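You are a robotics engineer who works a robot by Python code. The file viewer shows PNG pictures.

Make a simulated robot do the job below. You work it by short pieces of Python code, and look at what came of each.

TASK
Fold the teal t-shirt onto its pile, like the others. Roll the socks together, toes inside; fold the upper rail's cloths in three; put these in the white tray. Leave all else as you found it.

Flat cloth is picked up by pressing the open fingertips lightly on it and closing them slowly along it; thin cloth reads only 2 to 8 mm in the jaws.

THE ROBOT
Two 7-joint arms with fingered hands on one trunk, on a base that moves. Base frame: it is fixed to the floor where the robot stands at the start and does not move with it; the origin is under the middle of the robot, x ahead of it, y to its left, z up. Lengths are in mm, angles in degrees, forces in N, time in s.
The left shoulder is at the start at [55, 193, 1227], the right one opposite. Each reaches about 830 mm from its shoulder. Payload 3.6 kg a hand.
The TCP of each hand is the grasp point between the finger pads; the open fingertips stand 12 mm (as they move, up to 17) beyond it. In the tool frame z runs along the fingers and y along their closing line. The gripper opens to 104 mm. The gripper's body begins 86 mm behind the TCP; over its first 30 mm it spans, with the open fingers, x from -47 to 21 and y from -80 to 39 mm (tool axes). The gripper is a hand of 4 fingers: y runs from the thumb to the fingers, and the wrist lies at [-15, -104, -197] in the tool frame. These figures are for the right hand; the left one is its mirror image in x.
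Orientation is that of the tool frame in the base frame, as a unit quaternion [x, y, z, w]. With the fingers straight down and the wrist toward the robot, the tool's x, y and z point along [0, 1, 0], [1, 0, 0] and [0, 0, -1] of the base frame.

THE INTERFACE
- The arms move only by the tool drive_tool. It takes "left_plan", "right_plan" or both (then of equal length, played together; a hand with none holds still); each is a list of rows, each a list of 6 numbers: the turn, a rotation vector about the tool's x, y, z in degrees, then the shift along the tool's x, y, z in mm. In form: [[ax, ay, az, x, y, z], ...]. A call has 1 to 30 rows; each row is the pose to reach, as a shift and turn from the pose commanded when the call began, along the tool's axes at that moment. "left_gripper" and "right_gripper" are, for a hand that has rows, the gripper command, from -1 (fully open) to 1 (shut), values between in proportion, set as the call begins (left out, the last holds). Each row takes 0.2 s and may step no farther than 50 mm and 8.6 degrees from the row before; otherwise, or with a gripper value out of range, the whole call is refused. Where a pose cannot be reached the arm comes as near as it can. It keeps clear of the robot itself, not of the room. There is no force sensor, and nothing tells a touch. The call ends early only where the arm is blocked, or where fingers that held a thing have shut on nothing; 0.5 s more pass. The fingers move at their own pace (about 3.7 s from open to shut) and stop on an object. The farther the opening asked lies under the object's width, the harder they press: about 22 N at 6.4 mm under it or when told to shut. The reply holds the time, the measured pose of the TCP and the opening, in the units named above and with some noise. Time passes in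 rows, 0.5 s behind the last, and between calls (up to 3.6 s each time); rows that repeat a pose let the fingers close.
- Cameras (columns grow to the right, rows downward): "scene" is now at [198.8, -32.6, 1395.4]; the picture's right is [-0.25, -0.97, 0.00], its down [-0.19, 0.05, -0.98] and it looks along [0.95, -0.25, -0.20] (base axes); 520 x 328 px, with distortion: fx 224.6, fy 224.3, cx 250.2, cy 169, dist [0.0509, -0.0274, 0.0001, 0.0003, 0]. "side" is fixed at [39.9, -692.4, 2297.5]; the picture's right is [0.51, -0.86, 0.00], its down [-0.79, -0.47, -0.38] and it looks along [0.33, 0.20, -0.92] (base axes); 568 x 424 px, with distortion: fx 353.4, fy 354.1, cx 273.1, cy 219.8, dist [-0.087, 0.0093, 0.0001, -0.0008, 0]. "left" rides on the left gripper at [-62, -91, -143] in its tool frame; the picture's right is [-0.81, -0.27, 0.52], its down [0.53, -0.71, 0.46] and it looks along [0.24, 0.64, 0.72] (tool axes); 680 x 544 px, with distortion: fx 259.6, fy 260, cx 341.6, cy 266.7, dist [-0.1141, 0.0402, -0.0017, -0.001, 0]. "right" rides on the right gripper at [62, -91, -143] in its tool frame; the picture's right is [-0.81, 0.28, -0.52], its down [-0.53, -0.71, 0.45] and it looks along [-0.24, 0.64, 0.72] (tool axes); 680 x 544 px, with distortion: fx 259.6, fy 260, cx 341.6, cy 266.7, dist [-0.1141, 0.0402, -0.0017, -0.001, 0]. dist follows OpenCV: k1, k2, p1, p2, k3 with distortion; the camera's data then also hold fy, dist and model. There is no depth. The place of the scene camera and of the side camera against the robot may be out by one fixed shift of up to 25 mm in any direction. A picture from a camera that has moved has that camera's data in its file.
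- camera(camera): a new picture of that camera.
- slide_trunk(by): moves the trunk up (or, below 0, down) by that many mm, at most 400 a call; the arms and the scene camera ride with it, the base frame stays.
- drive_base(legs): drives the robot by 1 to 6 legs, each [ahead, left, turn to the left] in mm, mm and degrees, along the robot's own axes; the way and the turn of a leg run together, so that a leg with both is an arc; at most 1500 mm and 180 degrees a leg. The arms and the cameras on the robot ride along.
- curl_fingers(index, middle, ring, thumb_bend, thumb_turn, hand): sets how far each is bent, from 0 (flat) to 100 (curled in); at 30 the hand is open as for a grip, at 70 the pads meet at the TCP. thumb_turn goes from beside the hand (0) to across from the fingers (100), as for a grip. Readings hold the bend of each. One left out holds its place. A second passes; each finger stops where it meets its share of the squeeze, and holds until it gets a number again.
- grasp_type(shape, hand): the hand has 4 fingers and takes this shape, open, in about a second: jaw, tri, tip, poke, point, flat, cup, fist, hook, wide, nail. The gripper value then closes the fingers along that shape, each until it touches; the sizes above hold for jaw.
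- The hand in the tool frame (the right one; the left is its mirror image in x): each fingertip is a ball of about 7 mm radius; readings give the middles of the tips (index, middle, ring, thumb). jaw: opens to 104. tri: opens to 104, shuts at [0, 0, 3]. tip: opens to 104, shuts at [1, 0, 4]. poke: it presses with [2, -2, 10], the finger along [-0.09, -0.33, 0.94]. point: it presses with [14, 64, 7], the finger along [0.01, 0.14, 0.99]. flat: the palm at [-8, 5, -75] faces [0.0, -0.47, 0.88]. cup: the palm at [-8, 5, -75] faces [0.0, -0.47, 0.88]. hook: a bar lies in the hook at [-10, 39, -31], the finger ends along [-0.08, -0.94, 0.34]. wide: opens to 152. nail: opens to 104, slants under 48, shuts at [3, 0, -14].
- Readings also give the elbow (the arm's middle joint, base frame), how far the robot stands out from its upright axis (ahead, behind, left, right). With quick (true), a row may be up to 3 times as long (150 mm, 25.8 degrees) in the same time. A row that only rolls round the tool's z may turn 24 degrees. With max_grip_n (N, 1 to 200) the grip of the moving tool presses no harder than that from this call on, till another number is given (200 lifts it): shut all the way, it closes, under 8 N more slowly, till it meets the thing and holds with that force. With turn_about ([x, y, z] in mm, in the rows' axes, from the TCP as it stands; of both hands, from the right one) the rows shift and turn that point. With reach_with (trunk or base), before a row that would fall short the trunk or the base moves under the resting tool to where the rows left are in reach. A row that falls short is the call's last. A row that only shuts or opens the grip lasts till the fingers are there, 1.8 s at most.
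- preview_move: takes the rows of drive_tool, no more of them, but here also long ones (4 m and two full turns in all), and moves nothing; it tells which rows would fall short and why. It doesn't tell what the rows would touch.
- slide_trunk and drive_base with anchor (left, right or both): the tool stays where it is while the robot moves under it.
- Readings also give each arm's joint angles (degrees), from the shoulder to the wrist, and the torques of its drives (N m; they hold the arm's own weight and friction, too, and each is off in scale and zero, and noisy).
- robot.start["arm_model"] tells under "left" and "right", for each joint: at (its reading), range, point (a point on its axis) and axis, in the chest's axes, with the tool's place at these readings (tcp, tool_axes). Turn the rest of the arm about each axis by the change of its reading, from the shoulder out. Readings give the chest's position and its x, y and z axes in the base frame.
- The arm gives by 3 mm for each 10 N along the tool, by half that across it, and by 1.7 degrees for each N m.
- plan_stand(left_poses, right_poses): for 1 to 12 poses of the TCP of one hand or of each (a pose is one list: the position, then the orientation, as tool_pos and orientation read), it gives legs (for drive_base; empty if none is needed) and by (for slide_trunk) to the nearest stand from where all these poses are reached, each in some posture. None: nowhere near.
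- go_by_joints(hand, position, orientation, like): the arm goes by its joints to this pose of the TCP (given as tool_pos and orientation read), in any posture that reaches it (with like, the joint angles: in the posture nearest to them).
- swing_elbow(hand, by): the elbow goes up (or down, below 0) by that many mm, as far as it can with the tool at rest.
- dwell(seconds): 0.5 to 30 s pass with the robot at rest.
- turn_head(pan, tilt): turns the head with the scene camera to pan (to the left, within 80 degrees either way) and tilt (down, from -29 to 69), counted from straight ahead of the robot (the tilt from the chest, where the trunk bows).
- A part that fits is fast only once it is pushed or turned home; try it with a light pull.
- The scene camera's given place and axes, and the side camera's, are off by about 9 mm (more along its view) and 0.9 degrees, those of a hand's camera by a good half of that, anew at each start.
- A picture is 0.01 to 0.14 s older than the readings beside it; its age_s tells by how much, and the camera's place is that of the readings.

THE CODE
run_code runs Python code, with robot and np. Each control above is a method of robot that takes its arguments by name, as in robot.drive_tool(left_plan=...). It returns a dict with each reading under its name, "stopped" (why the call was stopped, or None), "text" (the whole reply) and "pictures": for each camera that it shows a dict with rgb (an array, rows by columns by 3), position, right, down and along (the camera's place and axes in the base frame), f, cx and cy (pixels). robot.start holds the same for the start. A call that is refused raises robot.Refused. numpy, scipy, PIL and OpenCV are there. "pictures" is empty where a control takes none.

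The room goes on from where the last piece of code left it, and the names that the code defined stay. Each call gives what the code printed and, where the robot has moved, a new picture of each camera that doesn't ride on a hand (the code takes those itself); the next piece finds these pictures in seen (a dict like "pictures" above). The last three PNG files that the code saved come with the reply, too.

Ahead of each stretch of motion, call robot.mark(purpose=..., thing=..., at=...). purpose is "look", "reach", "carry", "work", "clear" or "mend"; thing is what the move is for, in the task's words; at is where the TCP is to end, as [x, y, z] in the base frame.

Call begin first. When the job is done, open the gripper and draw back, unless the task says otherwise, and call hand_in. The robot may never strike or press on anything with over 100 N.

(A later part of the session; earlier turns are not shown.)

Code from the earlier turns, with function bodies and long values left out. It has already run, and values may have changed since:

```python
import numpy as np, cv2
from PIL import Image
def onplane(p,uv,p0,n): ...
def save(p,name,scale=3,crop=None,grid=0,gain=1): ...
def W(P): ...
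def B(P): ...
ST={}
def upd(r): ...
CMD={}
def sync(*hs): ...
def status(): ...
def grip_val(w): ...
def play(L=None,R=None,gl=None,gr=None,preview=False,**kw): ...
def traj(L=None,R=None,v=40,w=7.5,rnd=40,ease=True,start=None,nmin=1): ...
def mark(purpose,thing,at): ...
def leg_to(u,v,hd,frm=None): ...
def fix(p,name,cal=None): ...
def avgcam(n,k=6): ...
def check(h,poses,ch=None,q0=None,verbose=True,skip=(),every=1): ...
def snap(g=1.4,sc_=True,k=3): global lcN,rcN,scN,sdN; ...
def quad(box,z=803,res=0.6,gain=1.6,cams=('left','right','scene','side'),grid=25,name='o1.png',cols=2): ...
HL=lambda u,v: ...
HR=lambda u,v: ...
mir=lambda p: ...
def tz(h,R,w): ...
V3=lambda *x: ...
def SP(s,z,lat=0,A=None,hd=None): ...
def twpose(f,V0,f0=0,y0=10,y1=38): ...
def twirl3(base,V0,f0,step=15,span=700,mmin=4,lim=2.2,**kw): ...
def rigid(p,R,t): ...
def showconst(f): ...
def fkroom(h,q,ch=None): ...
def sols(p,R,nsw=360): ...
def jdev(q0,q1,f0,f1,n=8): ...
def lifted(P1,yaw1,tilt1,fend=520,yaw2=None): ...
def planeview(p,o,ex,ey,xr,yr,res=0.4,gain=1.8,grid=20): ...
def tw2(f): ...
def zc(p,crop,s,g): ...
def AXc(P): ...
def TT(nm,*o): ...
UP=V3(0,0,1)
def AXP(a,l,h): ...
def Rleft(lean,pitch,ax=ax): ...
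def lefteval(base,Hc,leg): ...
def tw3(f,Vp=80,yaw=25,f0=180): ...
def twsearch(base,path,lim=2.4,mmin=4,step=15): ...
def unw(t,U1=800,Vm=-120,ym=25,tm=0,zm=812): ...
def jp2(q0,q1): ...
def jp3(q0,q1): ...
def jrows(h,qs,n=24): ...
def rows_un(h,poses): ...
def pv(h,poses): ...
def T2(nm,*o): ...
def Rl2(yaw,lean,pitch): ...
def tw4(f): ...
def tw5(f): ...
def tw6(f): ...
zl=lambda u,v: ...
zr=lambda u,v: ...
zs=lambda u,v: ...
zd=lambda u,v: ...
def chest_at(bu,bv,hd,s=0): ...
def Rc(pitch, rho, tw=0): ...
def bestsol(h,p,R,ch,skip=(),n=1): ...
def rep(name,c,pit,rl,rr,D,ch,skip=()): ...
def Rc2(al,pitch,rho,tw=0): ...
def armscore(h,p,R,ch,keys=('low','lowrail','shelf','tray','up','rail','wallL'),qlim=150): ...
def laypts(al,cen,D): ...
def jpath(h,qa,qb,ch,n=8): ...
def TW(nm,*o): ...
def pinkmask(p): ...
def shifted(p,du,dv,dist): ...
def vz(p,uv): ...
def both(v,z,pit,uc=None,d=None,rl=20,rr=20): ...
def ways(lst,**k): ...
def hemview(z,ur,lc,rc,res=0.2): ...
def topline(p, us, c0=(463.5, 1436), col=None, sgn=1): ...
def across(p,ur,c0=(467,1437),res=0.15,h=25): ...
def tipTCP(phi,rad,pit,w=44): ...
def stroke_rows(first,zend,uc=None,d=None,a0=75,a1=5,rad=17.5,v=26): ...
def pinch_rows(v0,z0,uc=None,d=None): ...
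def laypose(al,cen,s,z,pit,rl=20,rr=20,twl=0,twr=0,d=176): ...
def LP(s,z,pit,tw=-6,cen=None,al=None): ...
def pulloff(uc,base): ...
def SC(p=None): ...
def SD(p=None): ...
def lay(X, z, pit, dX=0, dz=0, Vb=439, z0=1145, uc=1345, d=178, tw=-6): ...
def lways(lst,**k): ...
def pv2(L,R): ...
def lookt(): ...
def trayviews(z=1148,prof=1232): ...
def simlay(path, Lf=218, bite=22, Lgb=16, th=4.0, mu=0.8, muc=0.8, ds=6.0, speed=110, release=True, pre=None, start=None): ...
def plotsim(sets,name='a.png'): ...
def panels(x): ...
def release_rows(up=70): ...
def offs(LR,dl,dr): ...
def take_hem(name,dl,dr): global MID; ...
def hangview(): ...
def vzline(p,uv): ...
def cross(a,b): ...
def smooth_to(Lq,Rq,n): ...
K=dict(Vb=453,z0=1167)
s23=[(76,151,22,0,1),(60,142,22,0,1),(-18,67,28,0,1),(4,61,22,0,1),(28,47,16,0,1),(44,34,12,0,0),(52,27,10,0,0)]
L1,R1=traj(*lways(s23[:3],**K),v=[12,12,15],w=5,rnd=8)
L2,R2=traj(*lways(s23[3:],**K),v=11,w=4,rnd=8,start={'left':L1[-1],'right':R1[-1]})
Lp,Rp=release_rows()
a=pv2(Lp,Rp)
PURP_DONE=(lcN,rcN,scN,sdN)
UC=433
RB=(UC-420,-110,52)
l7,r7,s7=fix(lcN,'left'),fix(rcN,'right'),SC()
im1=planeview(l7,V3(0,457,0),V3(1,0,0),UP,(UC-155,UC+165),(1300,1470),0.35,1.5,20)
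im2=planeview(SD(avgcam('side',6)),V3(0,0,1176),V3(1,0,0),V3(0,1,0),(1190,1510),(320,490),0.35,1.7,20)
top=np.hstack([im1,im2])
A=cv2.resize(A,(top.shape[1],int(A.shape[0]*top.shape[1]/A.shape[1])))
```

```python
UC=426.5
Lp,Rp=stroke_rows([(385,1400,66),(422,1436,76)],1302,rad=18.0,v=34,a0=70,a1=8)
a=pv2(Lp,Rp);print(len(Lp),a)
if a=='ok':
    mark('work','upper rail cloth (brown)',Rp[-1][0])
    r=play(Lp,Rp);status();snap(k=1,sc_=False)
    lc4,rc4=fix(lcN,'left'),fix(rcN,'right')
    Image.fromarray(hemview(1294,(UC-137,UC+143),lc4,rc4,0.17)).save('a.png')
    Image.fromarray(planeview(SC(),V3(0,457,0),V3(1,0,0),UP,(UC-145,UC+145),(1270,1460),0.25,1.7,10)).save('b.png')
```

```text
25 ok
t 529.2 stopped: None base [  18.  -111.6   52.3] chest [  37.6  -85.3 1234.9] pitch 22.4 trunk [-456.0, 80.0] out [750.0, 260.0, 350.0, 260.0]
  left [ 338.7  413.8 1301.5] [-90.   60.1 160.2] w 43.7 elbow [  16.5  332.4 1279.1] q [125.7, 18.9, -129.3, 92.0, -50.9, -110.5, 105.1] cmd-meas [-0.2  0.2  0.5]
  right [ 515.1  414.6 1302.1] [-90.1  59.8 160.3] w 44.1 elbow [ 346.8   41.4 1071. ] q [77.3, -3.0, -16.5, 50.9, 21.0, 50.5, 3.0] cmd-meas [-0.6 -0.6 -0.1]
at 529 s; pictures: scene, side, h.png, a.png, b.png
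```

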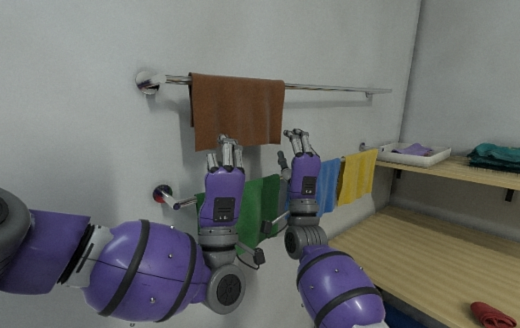

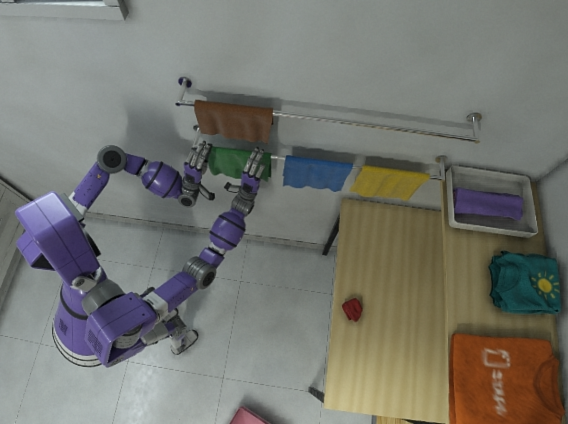

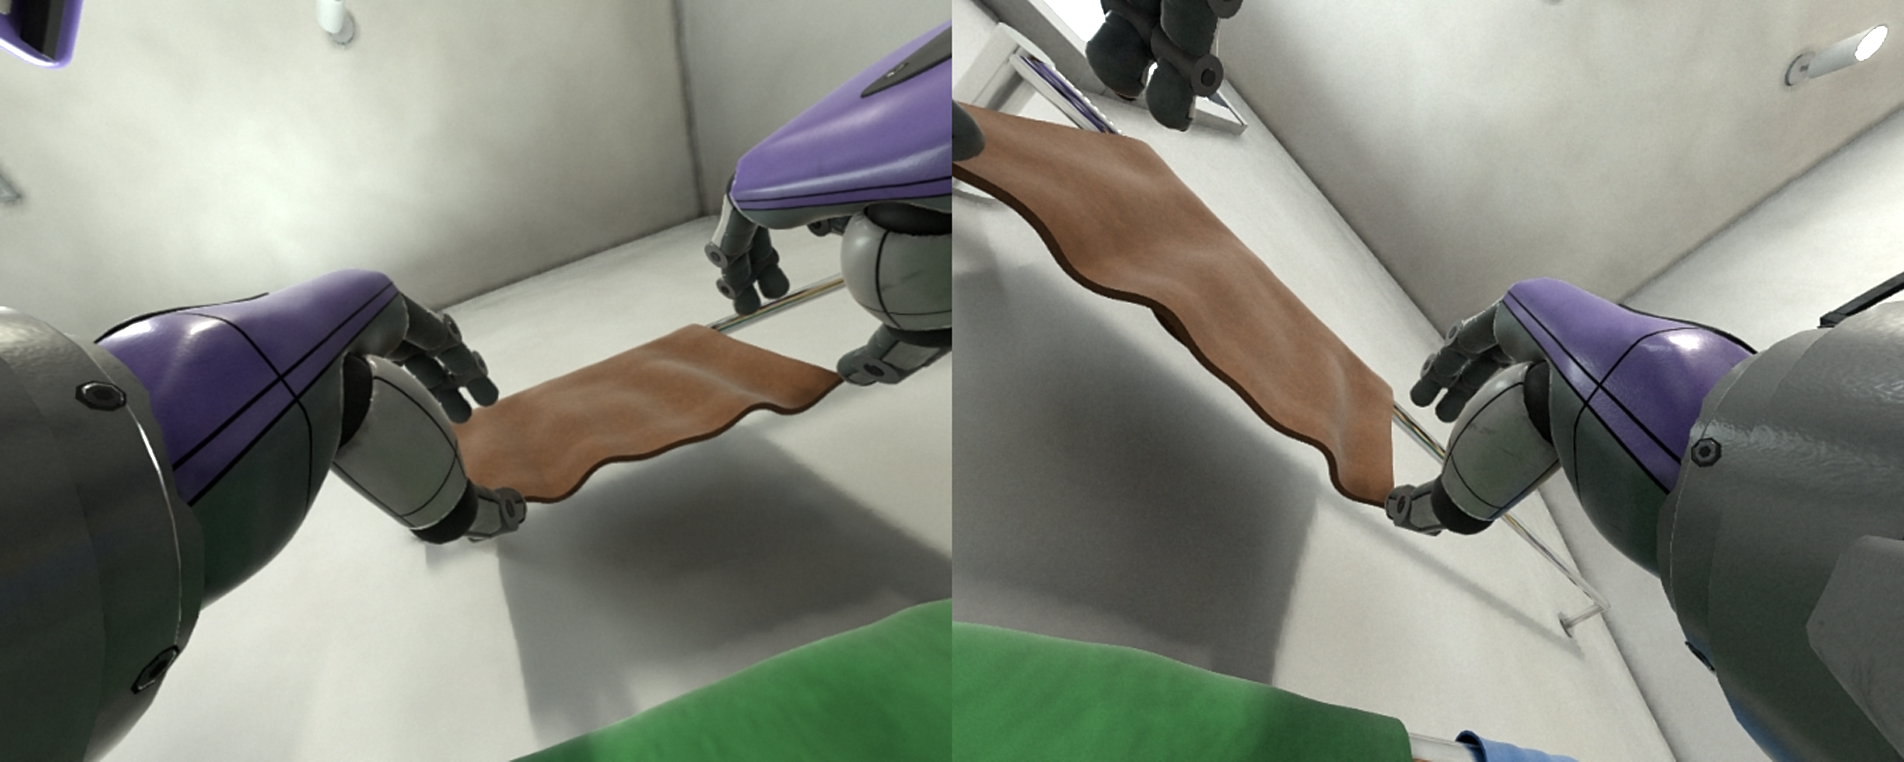

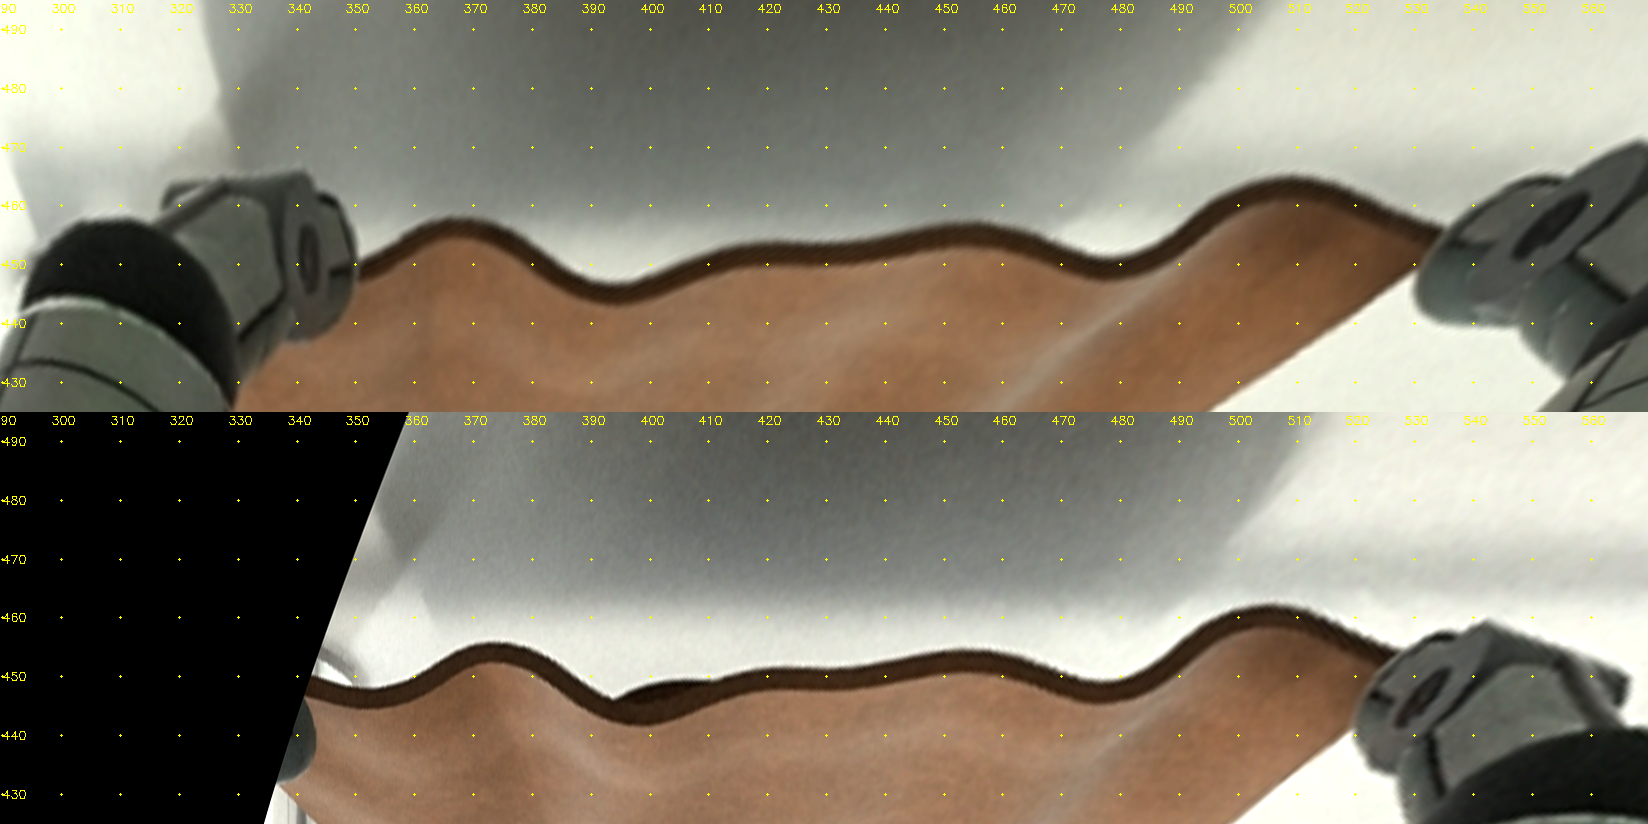

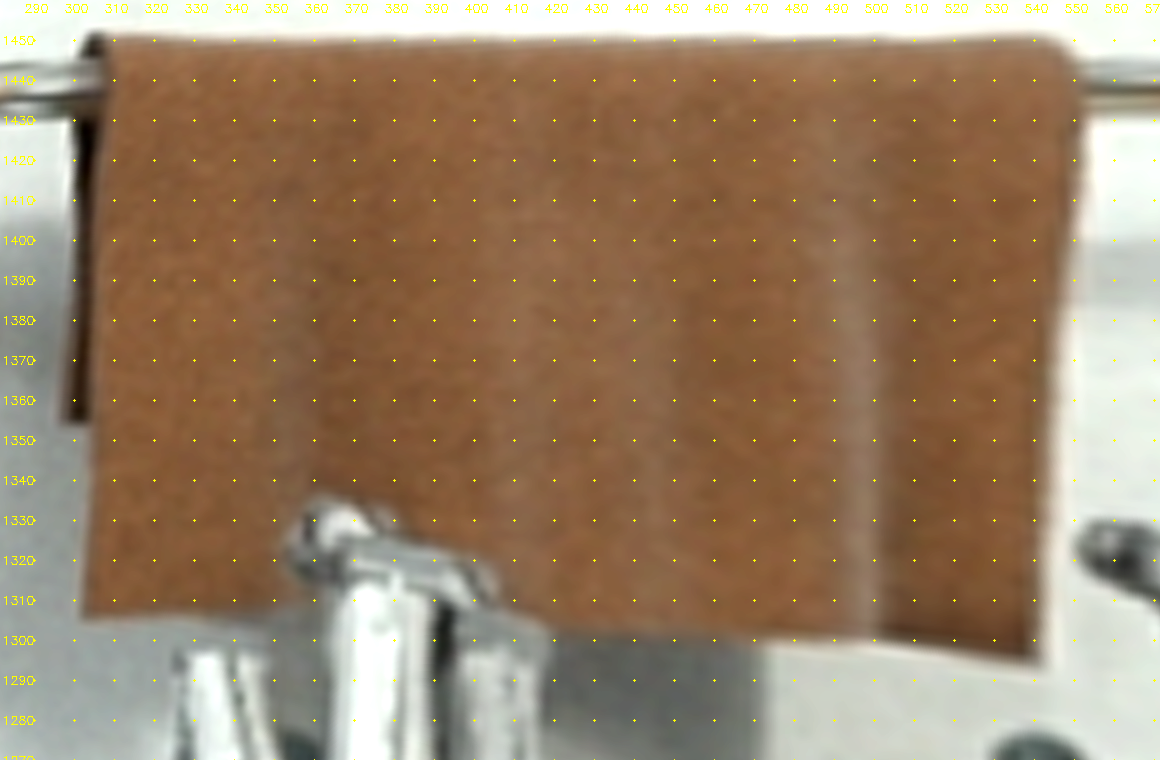

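```python
take_hem('upper rail cloth (brown)',V3(-4,0,6),V3(-4,-1,-2))
status();snap(k=1);print(ST['left_fingertips'],ST['right_fingertips'])
```

```text
7 ok
t 536.5 stopped: None base [  18.  -111.6   52.3] chest [  37.6  -85.1 1235.2] pitch 22.4 trunk [-456.0, 80.0] out [780.0, 260.0, 380.0, 260.0]
  left [ 334.2  463.1 1327.6] [-89.9  60.2 160.1] w 0.0 elbow [ -18.1  347.9 1247. ] q [118.7, 26.7, -114.5, 85.6, -60.4, -95.3, 106.4] cmd-meas [ 0.3 -0.1  0.4]
  right [ 510.6  461.8 1319.7] [-90.1  59.9 160.1] w 0.0 elbow [ 337.4   88.7 1175. ] q [98.7, -7.7, -44.1, 13.0, 48.8, 68.8, 4.4] cmd-meas [-0.1  0.2  0.3]
[[-9.1, 4.8, 4.8], [10.7, 2.6, 5.1], [24.9, -4.6, -66.1], [-0.7, -8.3, 3.8]] [[9.9, 3.3, 5.1], [-5.4, 5.0, 7.0], [-24.9, -5.3, -65.6], [0.5, -8.3, 5.3]]
at 537 s; pictures: scene, side, h.png, scene.png
```

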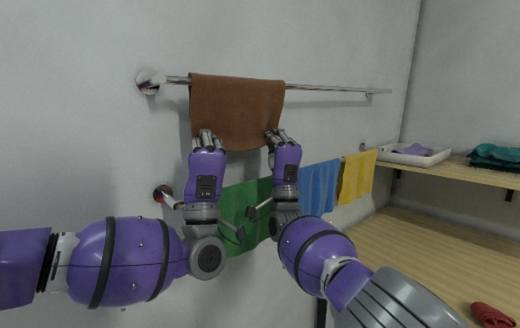

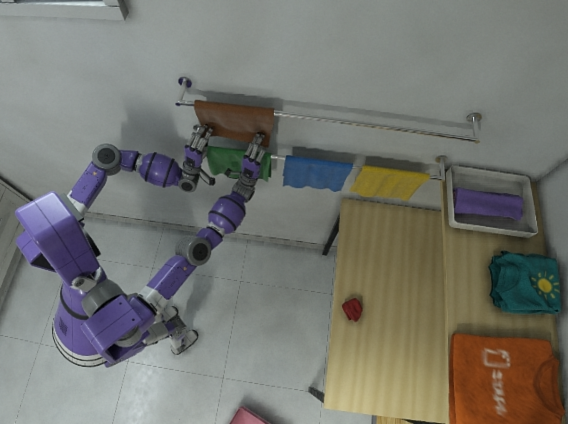

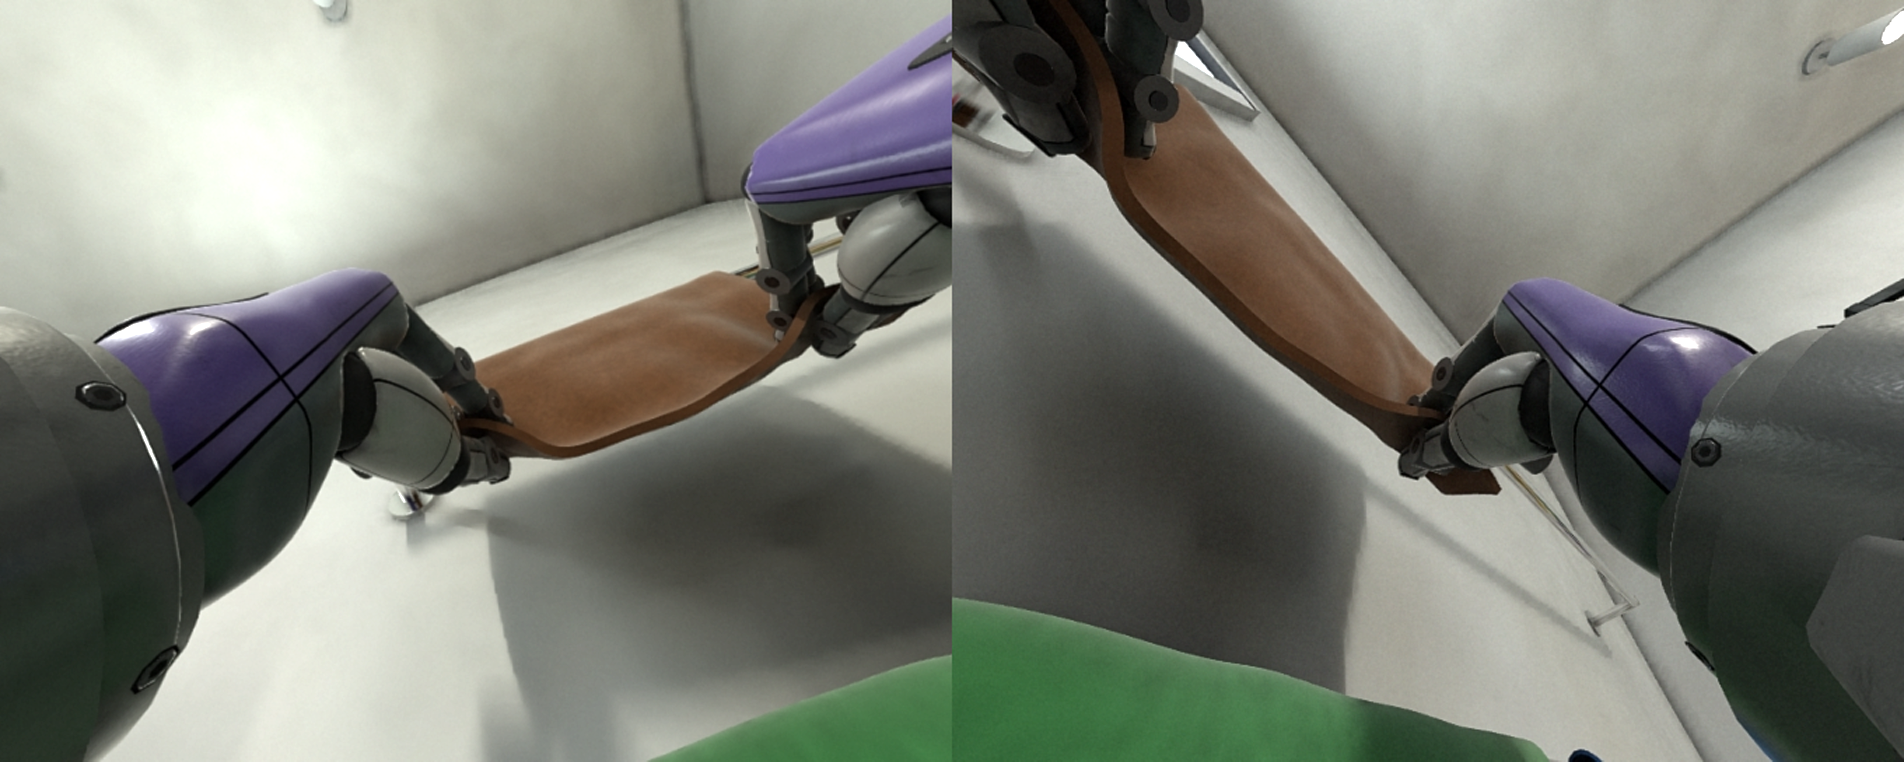

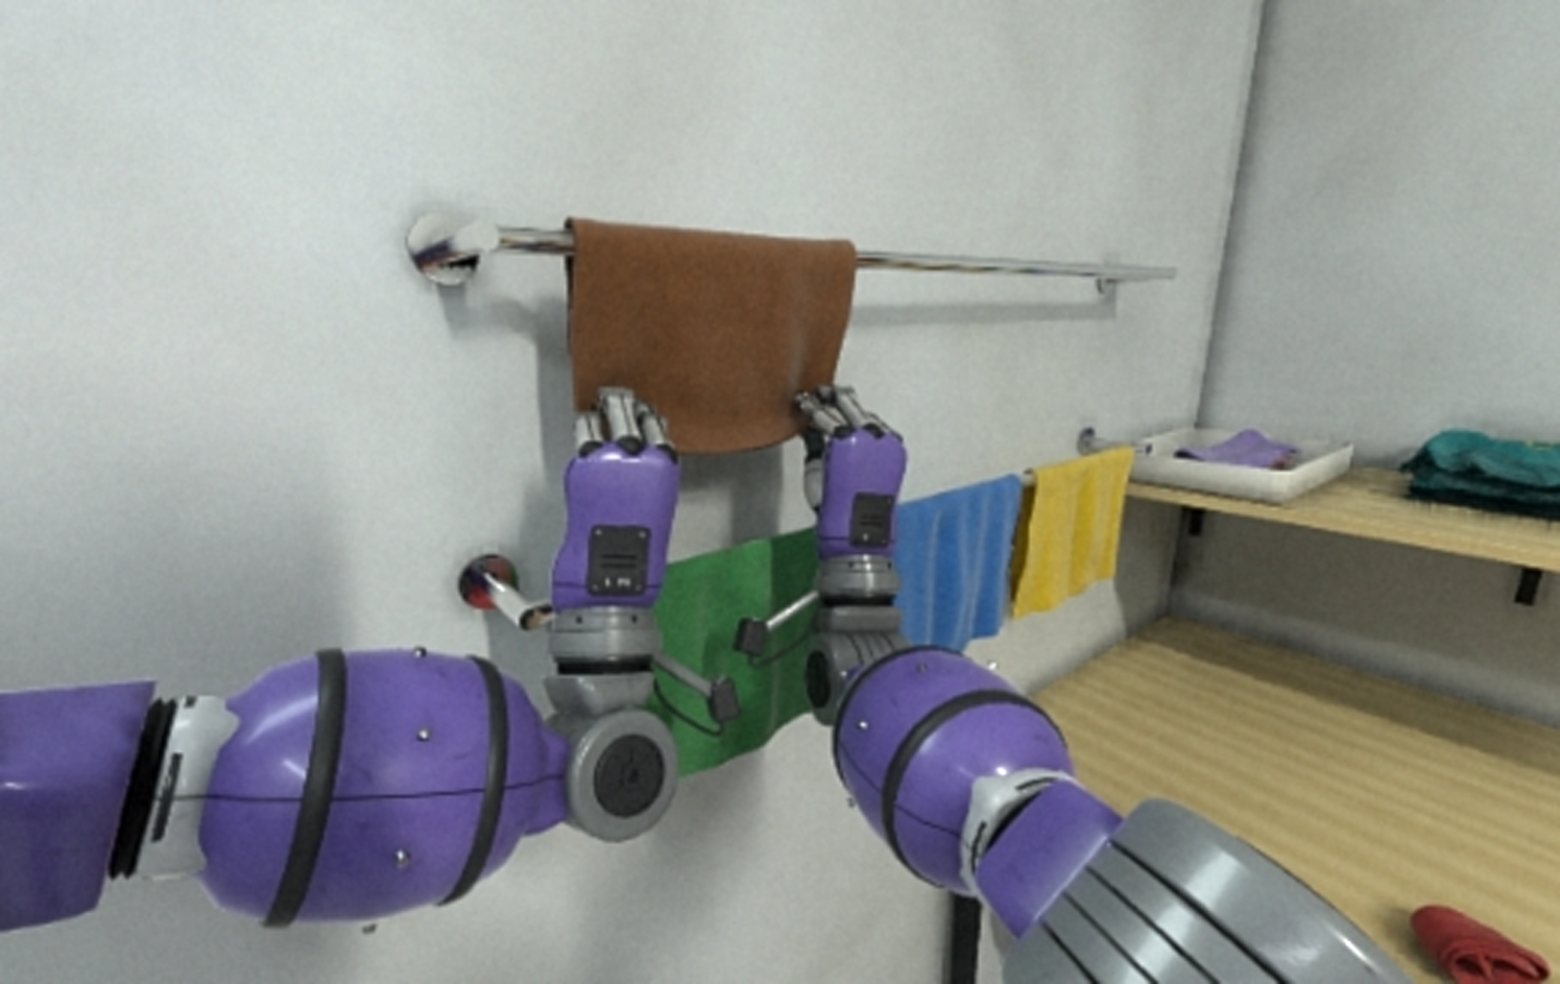

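```python
UC=422.5
Lp,Rp=pulloff(UC,None)
a=pv2(Lp,Rp);print(len(Lp),a)
if a=='ok':
    mark('carry','upper rail cloth (brown)',LP(10,1470,55)[1][0])
    r=play(Lp,Rp)
    status()
```

```text
19 ok
t 540.8 stopped: None base [  18.  -111.6   52.3] chest [  37.6  -85.2 1235.2] pitch 22.4 trunk [-456.0, 80.0] out [780.0, 260.0, 260.0, 390.0]
  left [ 477.5  328.8 1469.7] [ 92.6  55.  -22.3] w 0.0 elbow [ 132.4  176.6 1388. ] q [145.0, -14.7, -84.8, 49.5, 22.6, -91.3, 85.4] cmd-meas [-0.4 -0.2  0.3]
  right [ 651.4  354.1 1469.4] [ 92.1  55.  -21.8] w 0.0 elbow [ 446.2   -3.5 1291. ] q [119.1, 16.0, -9.5, 43.7, 51.4, -52.4, -36.8] cmd-meas [-0.1 -0.   0.6]
at 541 s; pictures: scene, side
```

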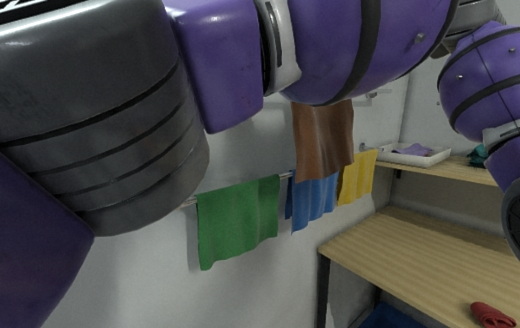

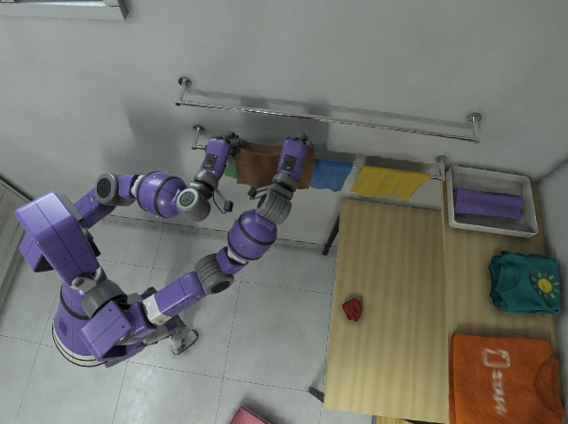

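```python
r=upd(robot.drive_base(legs=[leg_to(720,64,42)]));sync()
status();hangview()
scA=avgcam('scene',3);save(scA,'b.png',8,crop=(250,140,390,240),grid=10,gain=1.5)
```

```text
t 547.2 stopped: None base [720.5  75.3  41.8] chest [ 748.6   97.1 1235.1] pitch 22.5 trunk [-456.0, 80.0] out [780.0, 260.0, 260.0, 390.0]
  left [1258.2  421.  1469. ] [ 81.8  55.  -22.1] w 0.0 elbow [ 890.2  337.6 1388. ] q [145.0, -14.6, -84.8, 49.8, 22.4, -91.4, 85.5] cmd-meas [0. 0. 0.]
  right [1434.   413.3 1469. ] [ 81.2  55.  -21.9] w 0.0 elbow [1164.9  100.2 1291. ] q [119.1, 16.0, -9.5, 43.9, 51.2, -52.4, -36.6] cmd-meas [0. 0. 0.]
at 549 s; pictures: scene, side, h.png, a.png, b.png
```

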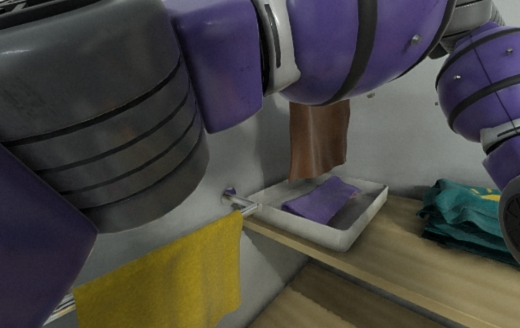

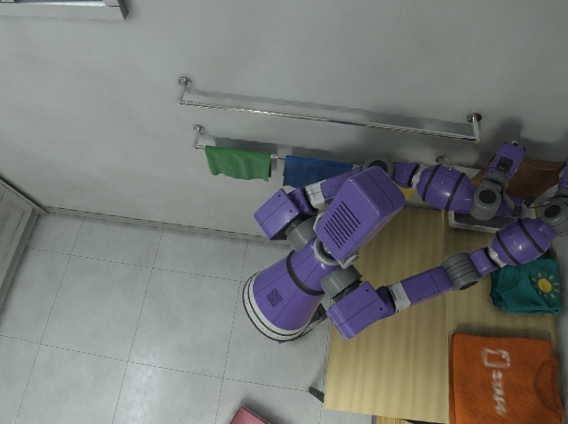

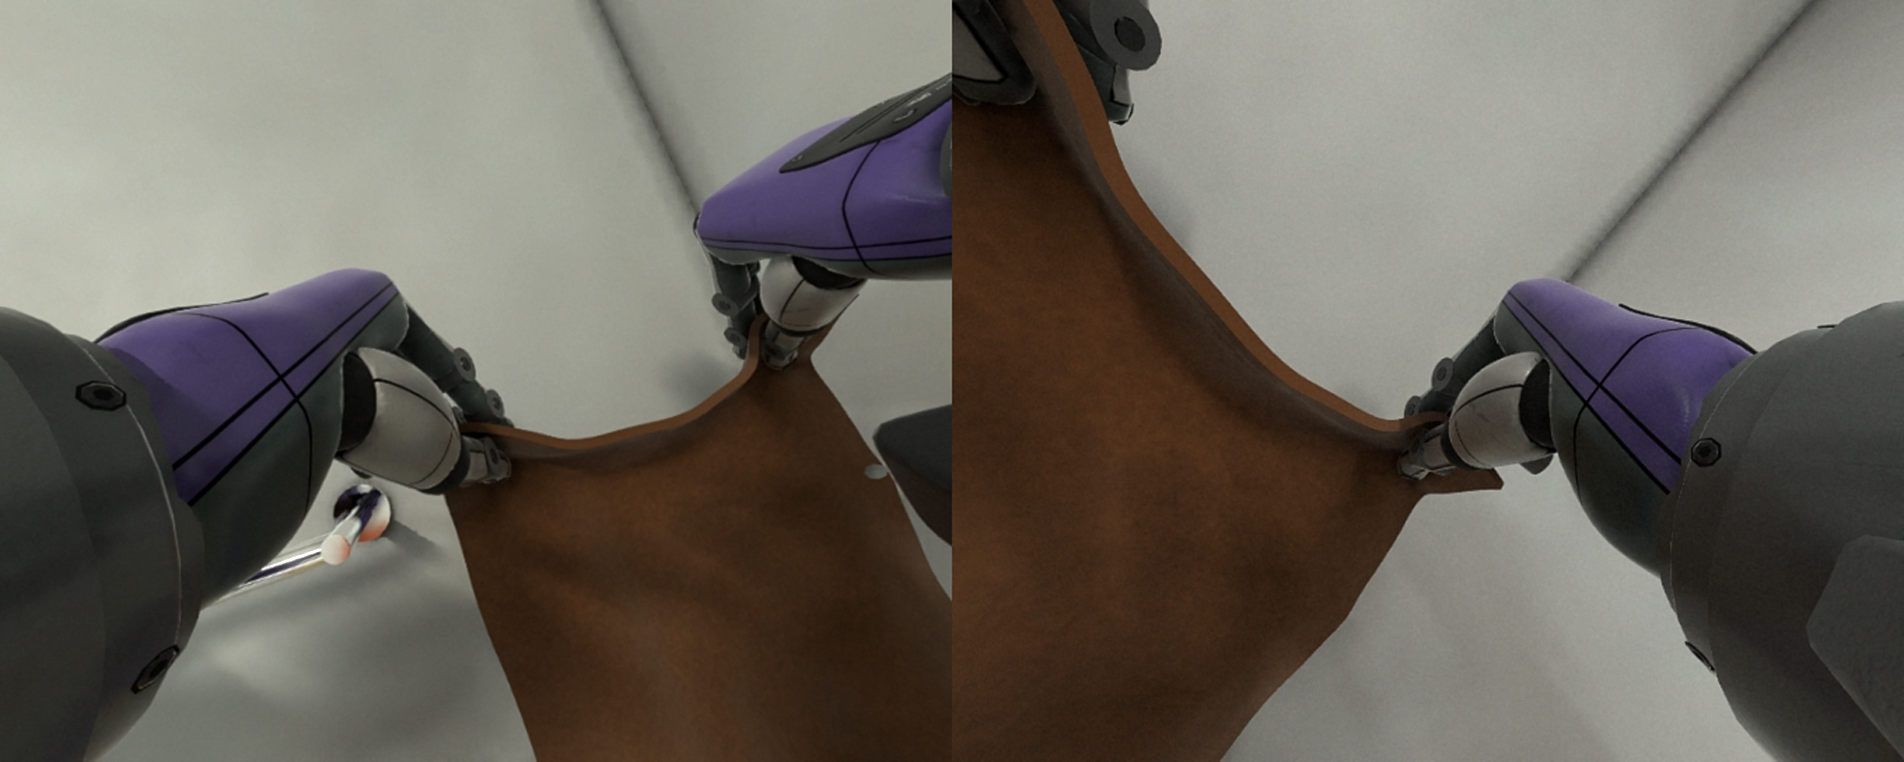

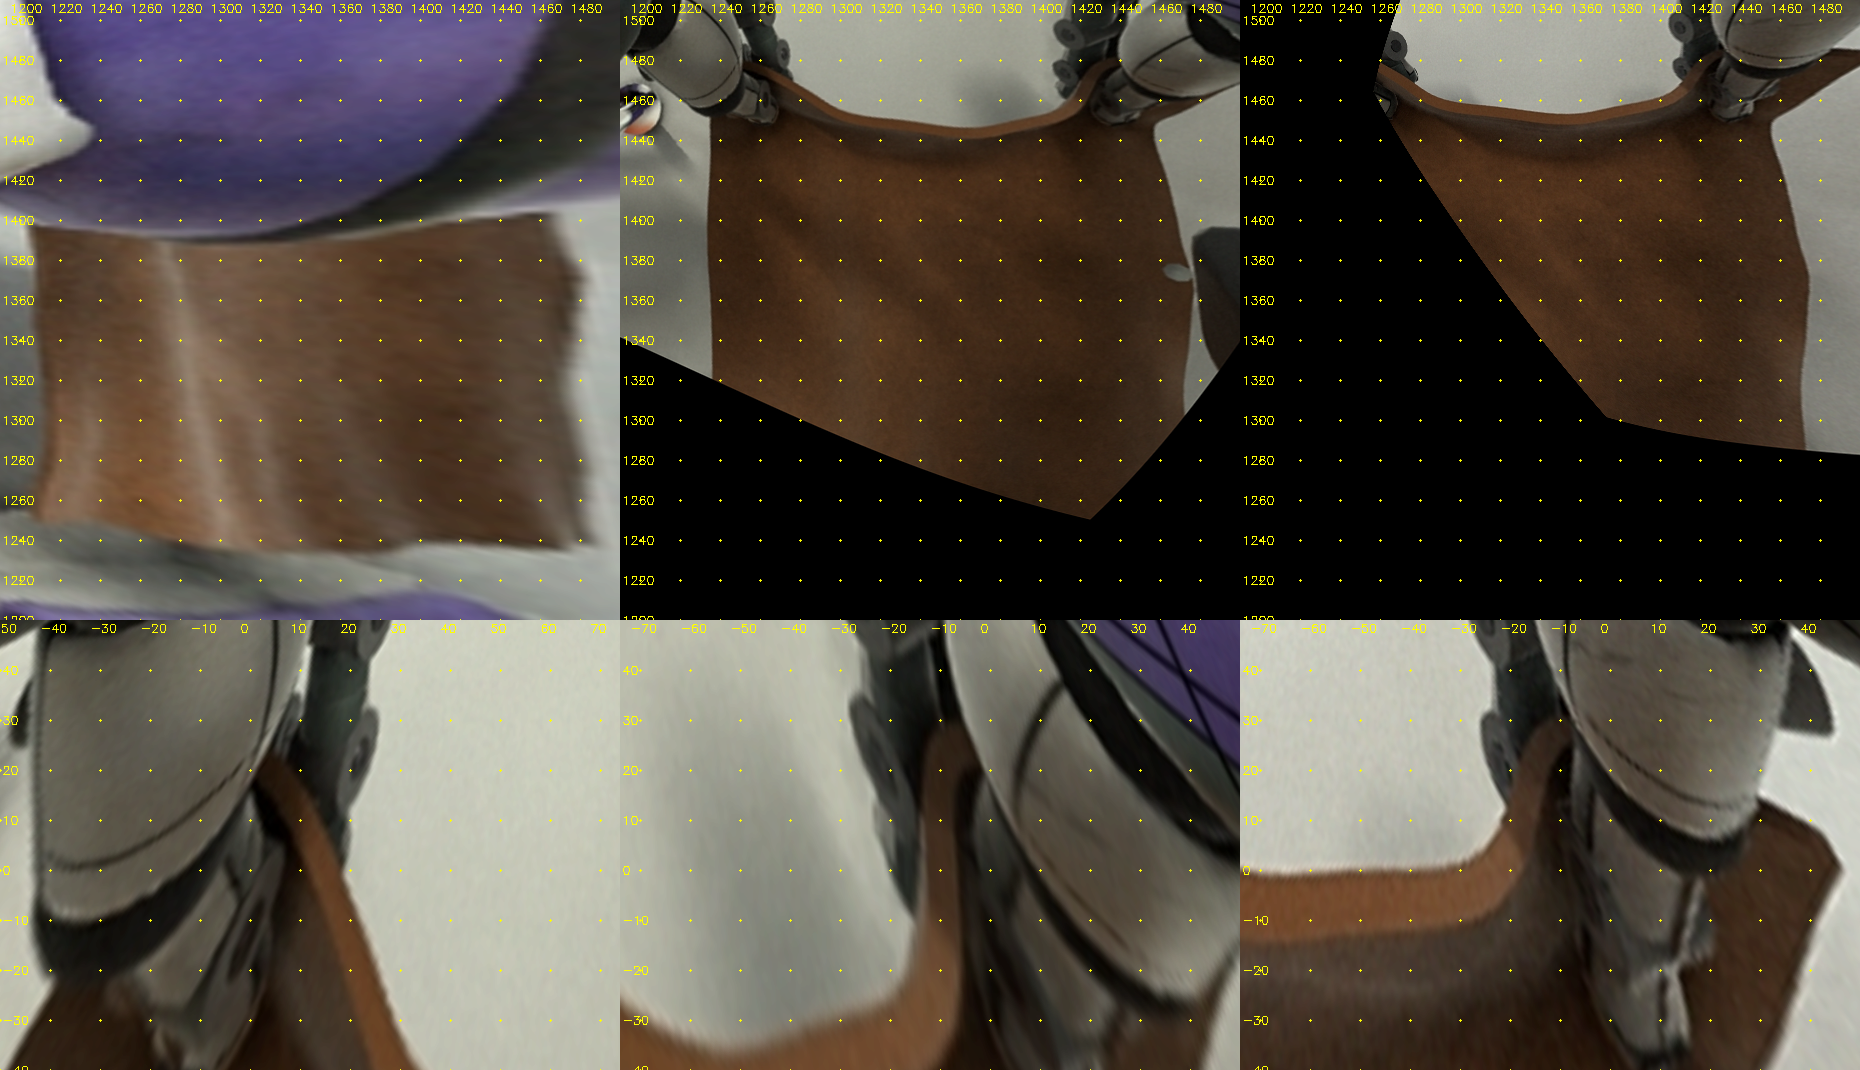

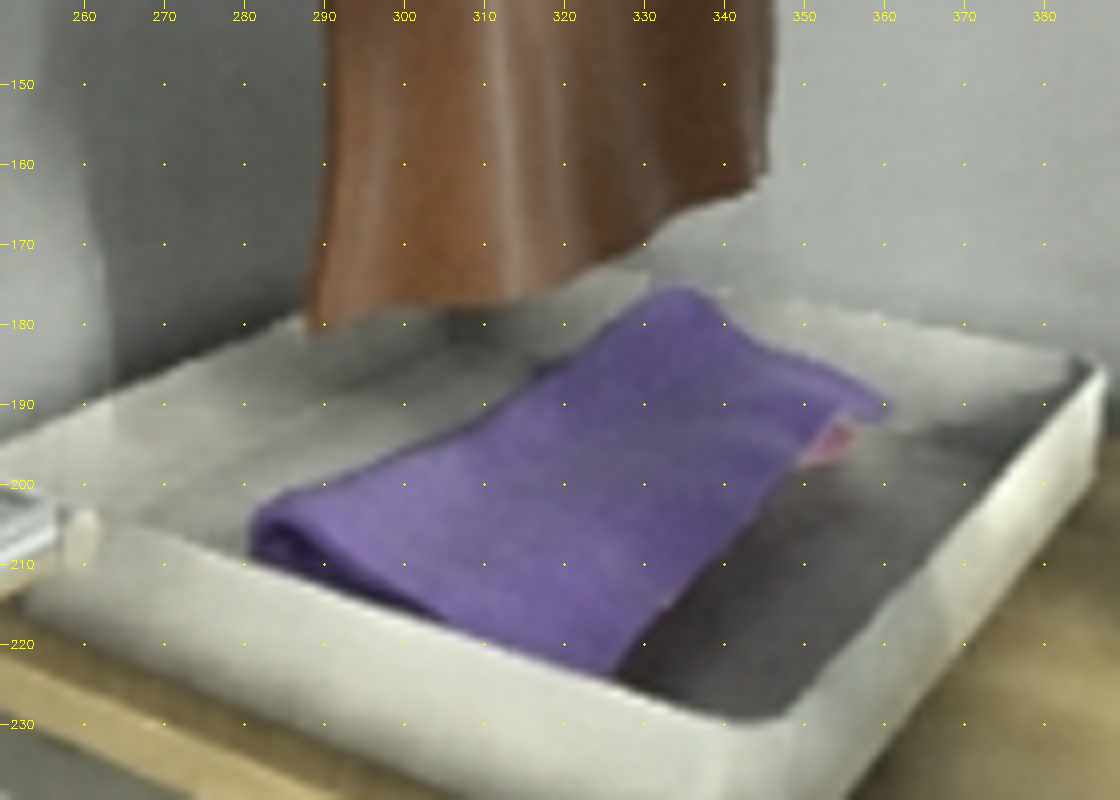

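```python
sA=SC(scA);lP=fix(PURP_DONE[0],'left')
TW('far right',(lP,(714/1.4,351/1.4)),(sA,(334.5,175.5)));TW('near right',(lP,(797/1.4,424/1.4)),(sA,(361,190.5)))
print(W(onplane(sA,(285,201.5),B(V3(1228,0,0)),B(V3(1,0,0)))))
sn=simlay([(-2,238,50),(7,223,47),(29,216,43),(98,155,24),(76,151,22),(60,142,22),(-18,67,28),(4,61,22),(28,47,16),(44,34,12),(52,27,10)],Lgb=17,Lf=224,bite=27,mu=1.2,speed=70);print('purple model',panels(sn[-1]))
sets=[('purple',sn)]
for nm,tail in(('a',[(80,157,22),(63,148,22),(-19,70,28),(4,64,22),(29,49,16),(46,35,12),(55,27,10)]),('b',[(82,155,22),(65,146,22),(-20,66,28),(3,60,22),(28,47,16),(45,34,12),(54,27,10)])):
    sn=simlay([(0,243,50),(12,230,47),(34,222,43),(97,160,24)]+tail,Lgb=17,Lf=229,bite=24,mu=1.2,speed=70);print(nm,panels(sn[-1]));sets.append((nm,sn))
plotsim(sets)
```

```text
far right [1466.2  430.4 1196.7] err [0.4 0.4]
near right [1457.8  355.6 1172.2] err [0.6 0.6]
[1228.   440.5 1195. ]
purple model {'hem': -7, 'apex1': 75, 'apex2': 1, 'end': 80, 'L': (84, 84, 84), 'top': 20}
a {'hem': -1, 'apex1': 79, 'apex2': 1, 'end': 77, 'L': (84, 84, 84), 'top': 19}
b {'hem': -1, 'apex1': 80, 'apex2': 2, 'end': 76, 'L': (84, 84, 84), 'top': 19}
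at 549 s; pictures: a.png
```

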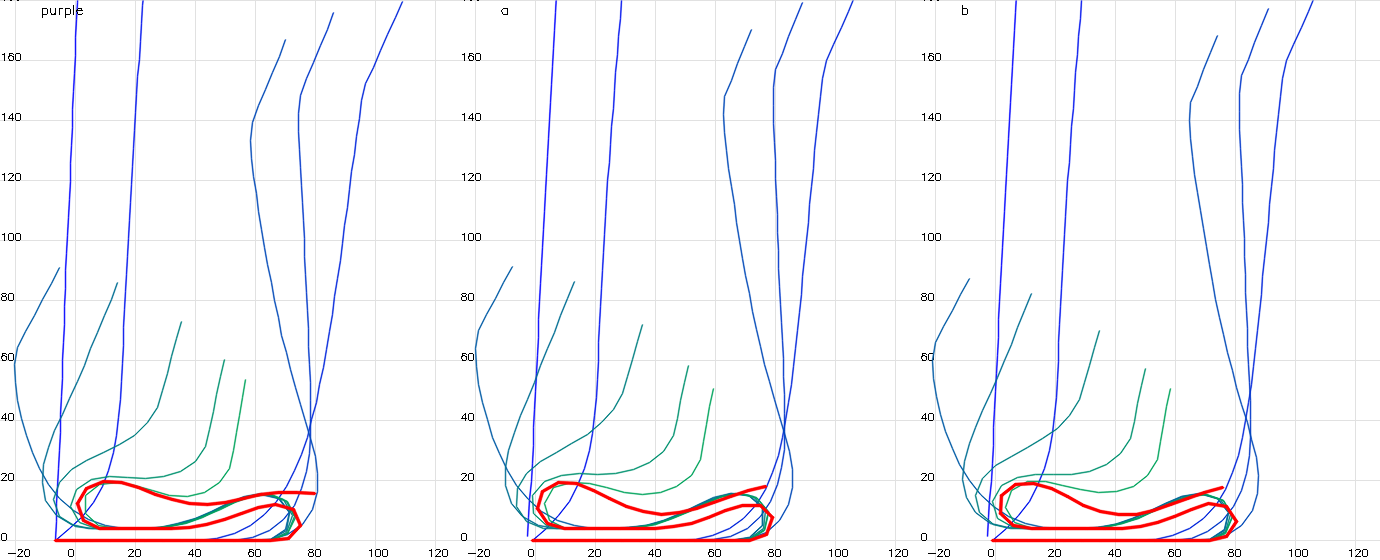

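```python
import inspect
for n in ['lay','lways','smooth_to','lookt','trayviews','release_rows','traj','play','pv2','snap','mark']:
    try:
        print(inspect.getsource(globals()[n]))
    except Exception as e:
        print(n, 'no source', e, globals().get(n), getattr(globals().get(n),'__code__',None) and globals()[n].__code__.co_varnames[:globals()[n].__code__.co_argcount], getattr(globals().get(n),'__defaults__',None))
status()
```

```text
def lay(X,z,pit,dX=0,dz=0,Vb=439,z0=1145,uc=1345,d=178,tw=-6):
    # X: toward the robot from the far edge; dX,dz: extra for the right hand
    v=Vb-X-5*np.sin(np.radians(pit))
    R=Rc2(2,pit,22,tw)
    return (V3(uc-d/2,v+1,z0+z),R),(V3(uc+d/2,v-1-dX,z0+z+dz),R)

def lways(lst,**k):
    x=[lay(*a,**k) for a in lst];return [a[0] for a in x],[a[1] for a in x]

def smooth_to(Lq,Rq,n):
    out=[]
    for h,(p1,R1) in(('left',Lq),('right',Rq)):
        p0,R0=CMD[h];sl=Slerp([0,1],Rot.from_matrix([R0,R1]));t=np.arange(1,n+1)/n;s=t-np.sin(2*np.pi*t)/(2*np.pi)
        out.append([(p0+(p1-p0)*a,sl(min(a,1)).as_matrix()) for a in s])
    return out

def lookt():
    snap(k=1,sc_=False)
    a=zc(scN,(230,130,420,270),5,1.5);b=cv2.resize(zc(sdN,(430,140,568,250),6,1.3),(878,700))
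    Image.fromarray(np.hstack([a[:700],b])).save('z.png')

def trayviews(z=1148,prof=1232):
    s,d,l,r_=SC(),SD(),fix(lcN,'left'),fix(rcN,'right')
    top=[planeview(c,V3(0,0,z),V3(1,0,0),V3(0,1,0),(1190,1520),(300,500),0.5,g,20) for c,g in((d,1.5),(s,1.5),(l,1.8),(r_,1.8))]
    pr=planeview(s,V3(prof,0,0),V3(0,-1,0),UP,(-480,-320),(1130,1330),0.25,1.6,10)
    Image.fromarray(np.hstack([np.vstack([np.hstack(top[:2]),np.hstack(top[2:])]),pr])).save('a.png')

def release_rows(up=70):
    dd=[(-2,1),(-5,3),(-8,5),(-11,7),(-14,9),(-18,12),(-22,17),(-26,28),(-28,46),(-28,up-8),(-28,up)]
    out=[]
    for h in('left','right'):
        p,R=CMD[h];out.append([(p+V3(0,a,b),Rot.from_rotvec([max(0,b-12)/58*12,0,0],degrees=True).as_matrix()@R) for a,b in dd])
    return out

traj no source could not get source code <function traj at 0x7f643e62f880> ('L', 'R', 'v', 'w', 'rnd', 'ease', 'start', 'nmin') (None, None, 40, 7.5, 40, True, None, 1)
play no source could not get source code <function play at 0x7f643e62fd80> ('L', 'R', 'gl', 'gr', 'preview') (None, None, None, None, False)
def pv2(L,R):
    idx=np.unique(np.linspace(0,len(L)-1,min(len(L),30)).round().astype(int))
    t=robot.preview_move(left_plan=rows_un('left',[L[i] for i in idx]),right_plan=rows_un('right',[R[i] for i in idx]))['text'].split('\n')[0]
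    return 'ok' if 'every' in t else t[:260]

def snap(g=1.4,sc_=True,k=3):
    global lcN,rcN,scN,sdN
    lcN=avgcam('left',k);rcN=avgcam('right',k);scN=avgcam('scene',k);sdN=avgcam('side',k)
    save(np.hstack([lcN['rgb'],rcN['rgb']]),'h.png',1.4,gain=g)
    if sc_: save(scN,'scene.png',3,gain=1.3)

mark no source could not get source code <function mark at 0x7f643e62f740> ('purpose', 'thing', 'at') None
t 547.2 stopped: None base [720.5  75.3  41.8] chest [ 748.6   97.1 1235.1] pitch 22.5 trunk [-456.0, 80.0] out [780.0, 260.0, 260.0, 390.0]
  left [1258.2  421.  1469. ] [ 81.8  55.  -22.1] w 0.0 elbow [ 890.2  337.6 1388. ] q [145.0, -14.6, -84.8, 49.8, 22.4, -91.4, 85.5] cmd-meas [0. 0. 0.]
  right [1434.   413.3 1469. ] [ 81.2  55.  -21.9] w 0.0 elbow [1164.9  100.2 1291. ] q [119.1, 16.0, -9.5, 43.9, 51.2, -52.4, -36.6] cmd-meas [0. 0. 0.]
at 549 s; pictures: none, as the robot has not moved
```

```python
snap(k=2)
K=dict(Vb=441,z0=1189)
Lq,Rq=lay(-2,243,55,0,0,**K)
print(Lq[0],Rq[0],CMD['left'][0],CMD['right'][0])
L,R=smooth_to(Lq,Rq,8)
print(pv2(L,R))
trayviews(1180)
```

```text
[1256.   439.9 1432. ] [1434.   437.9 1432. ] [1258.2  421.  1469. ] [1434.   413.3 1469. ]
ok
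at 549 s; pictures: scene, side, h.png, scene.png, a.png
```

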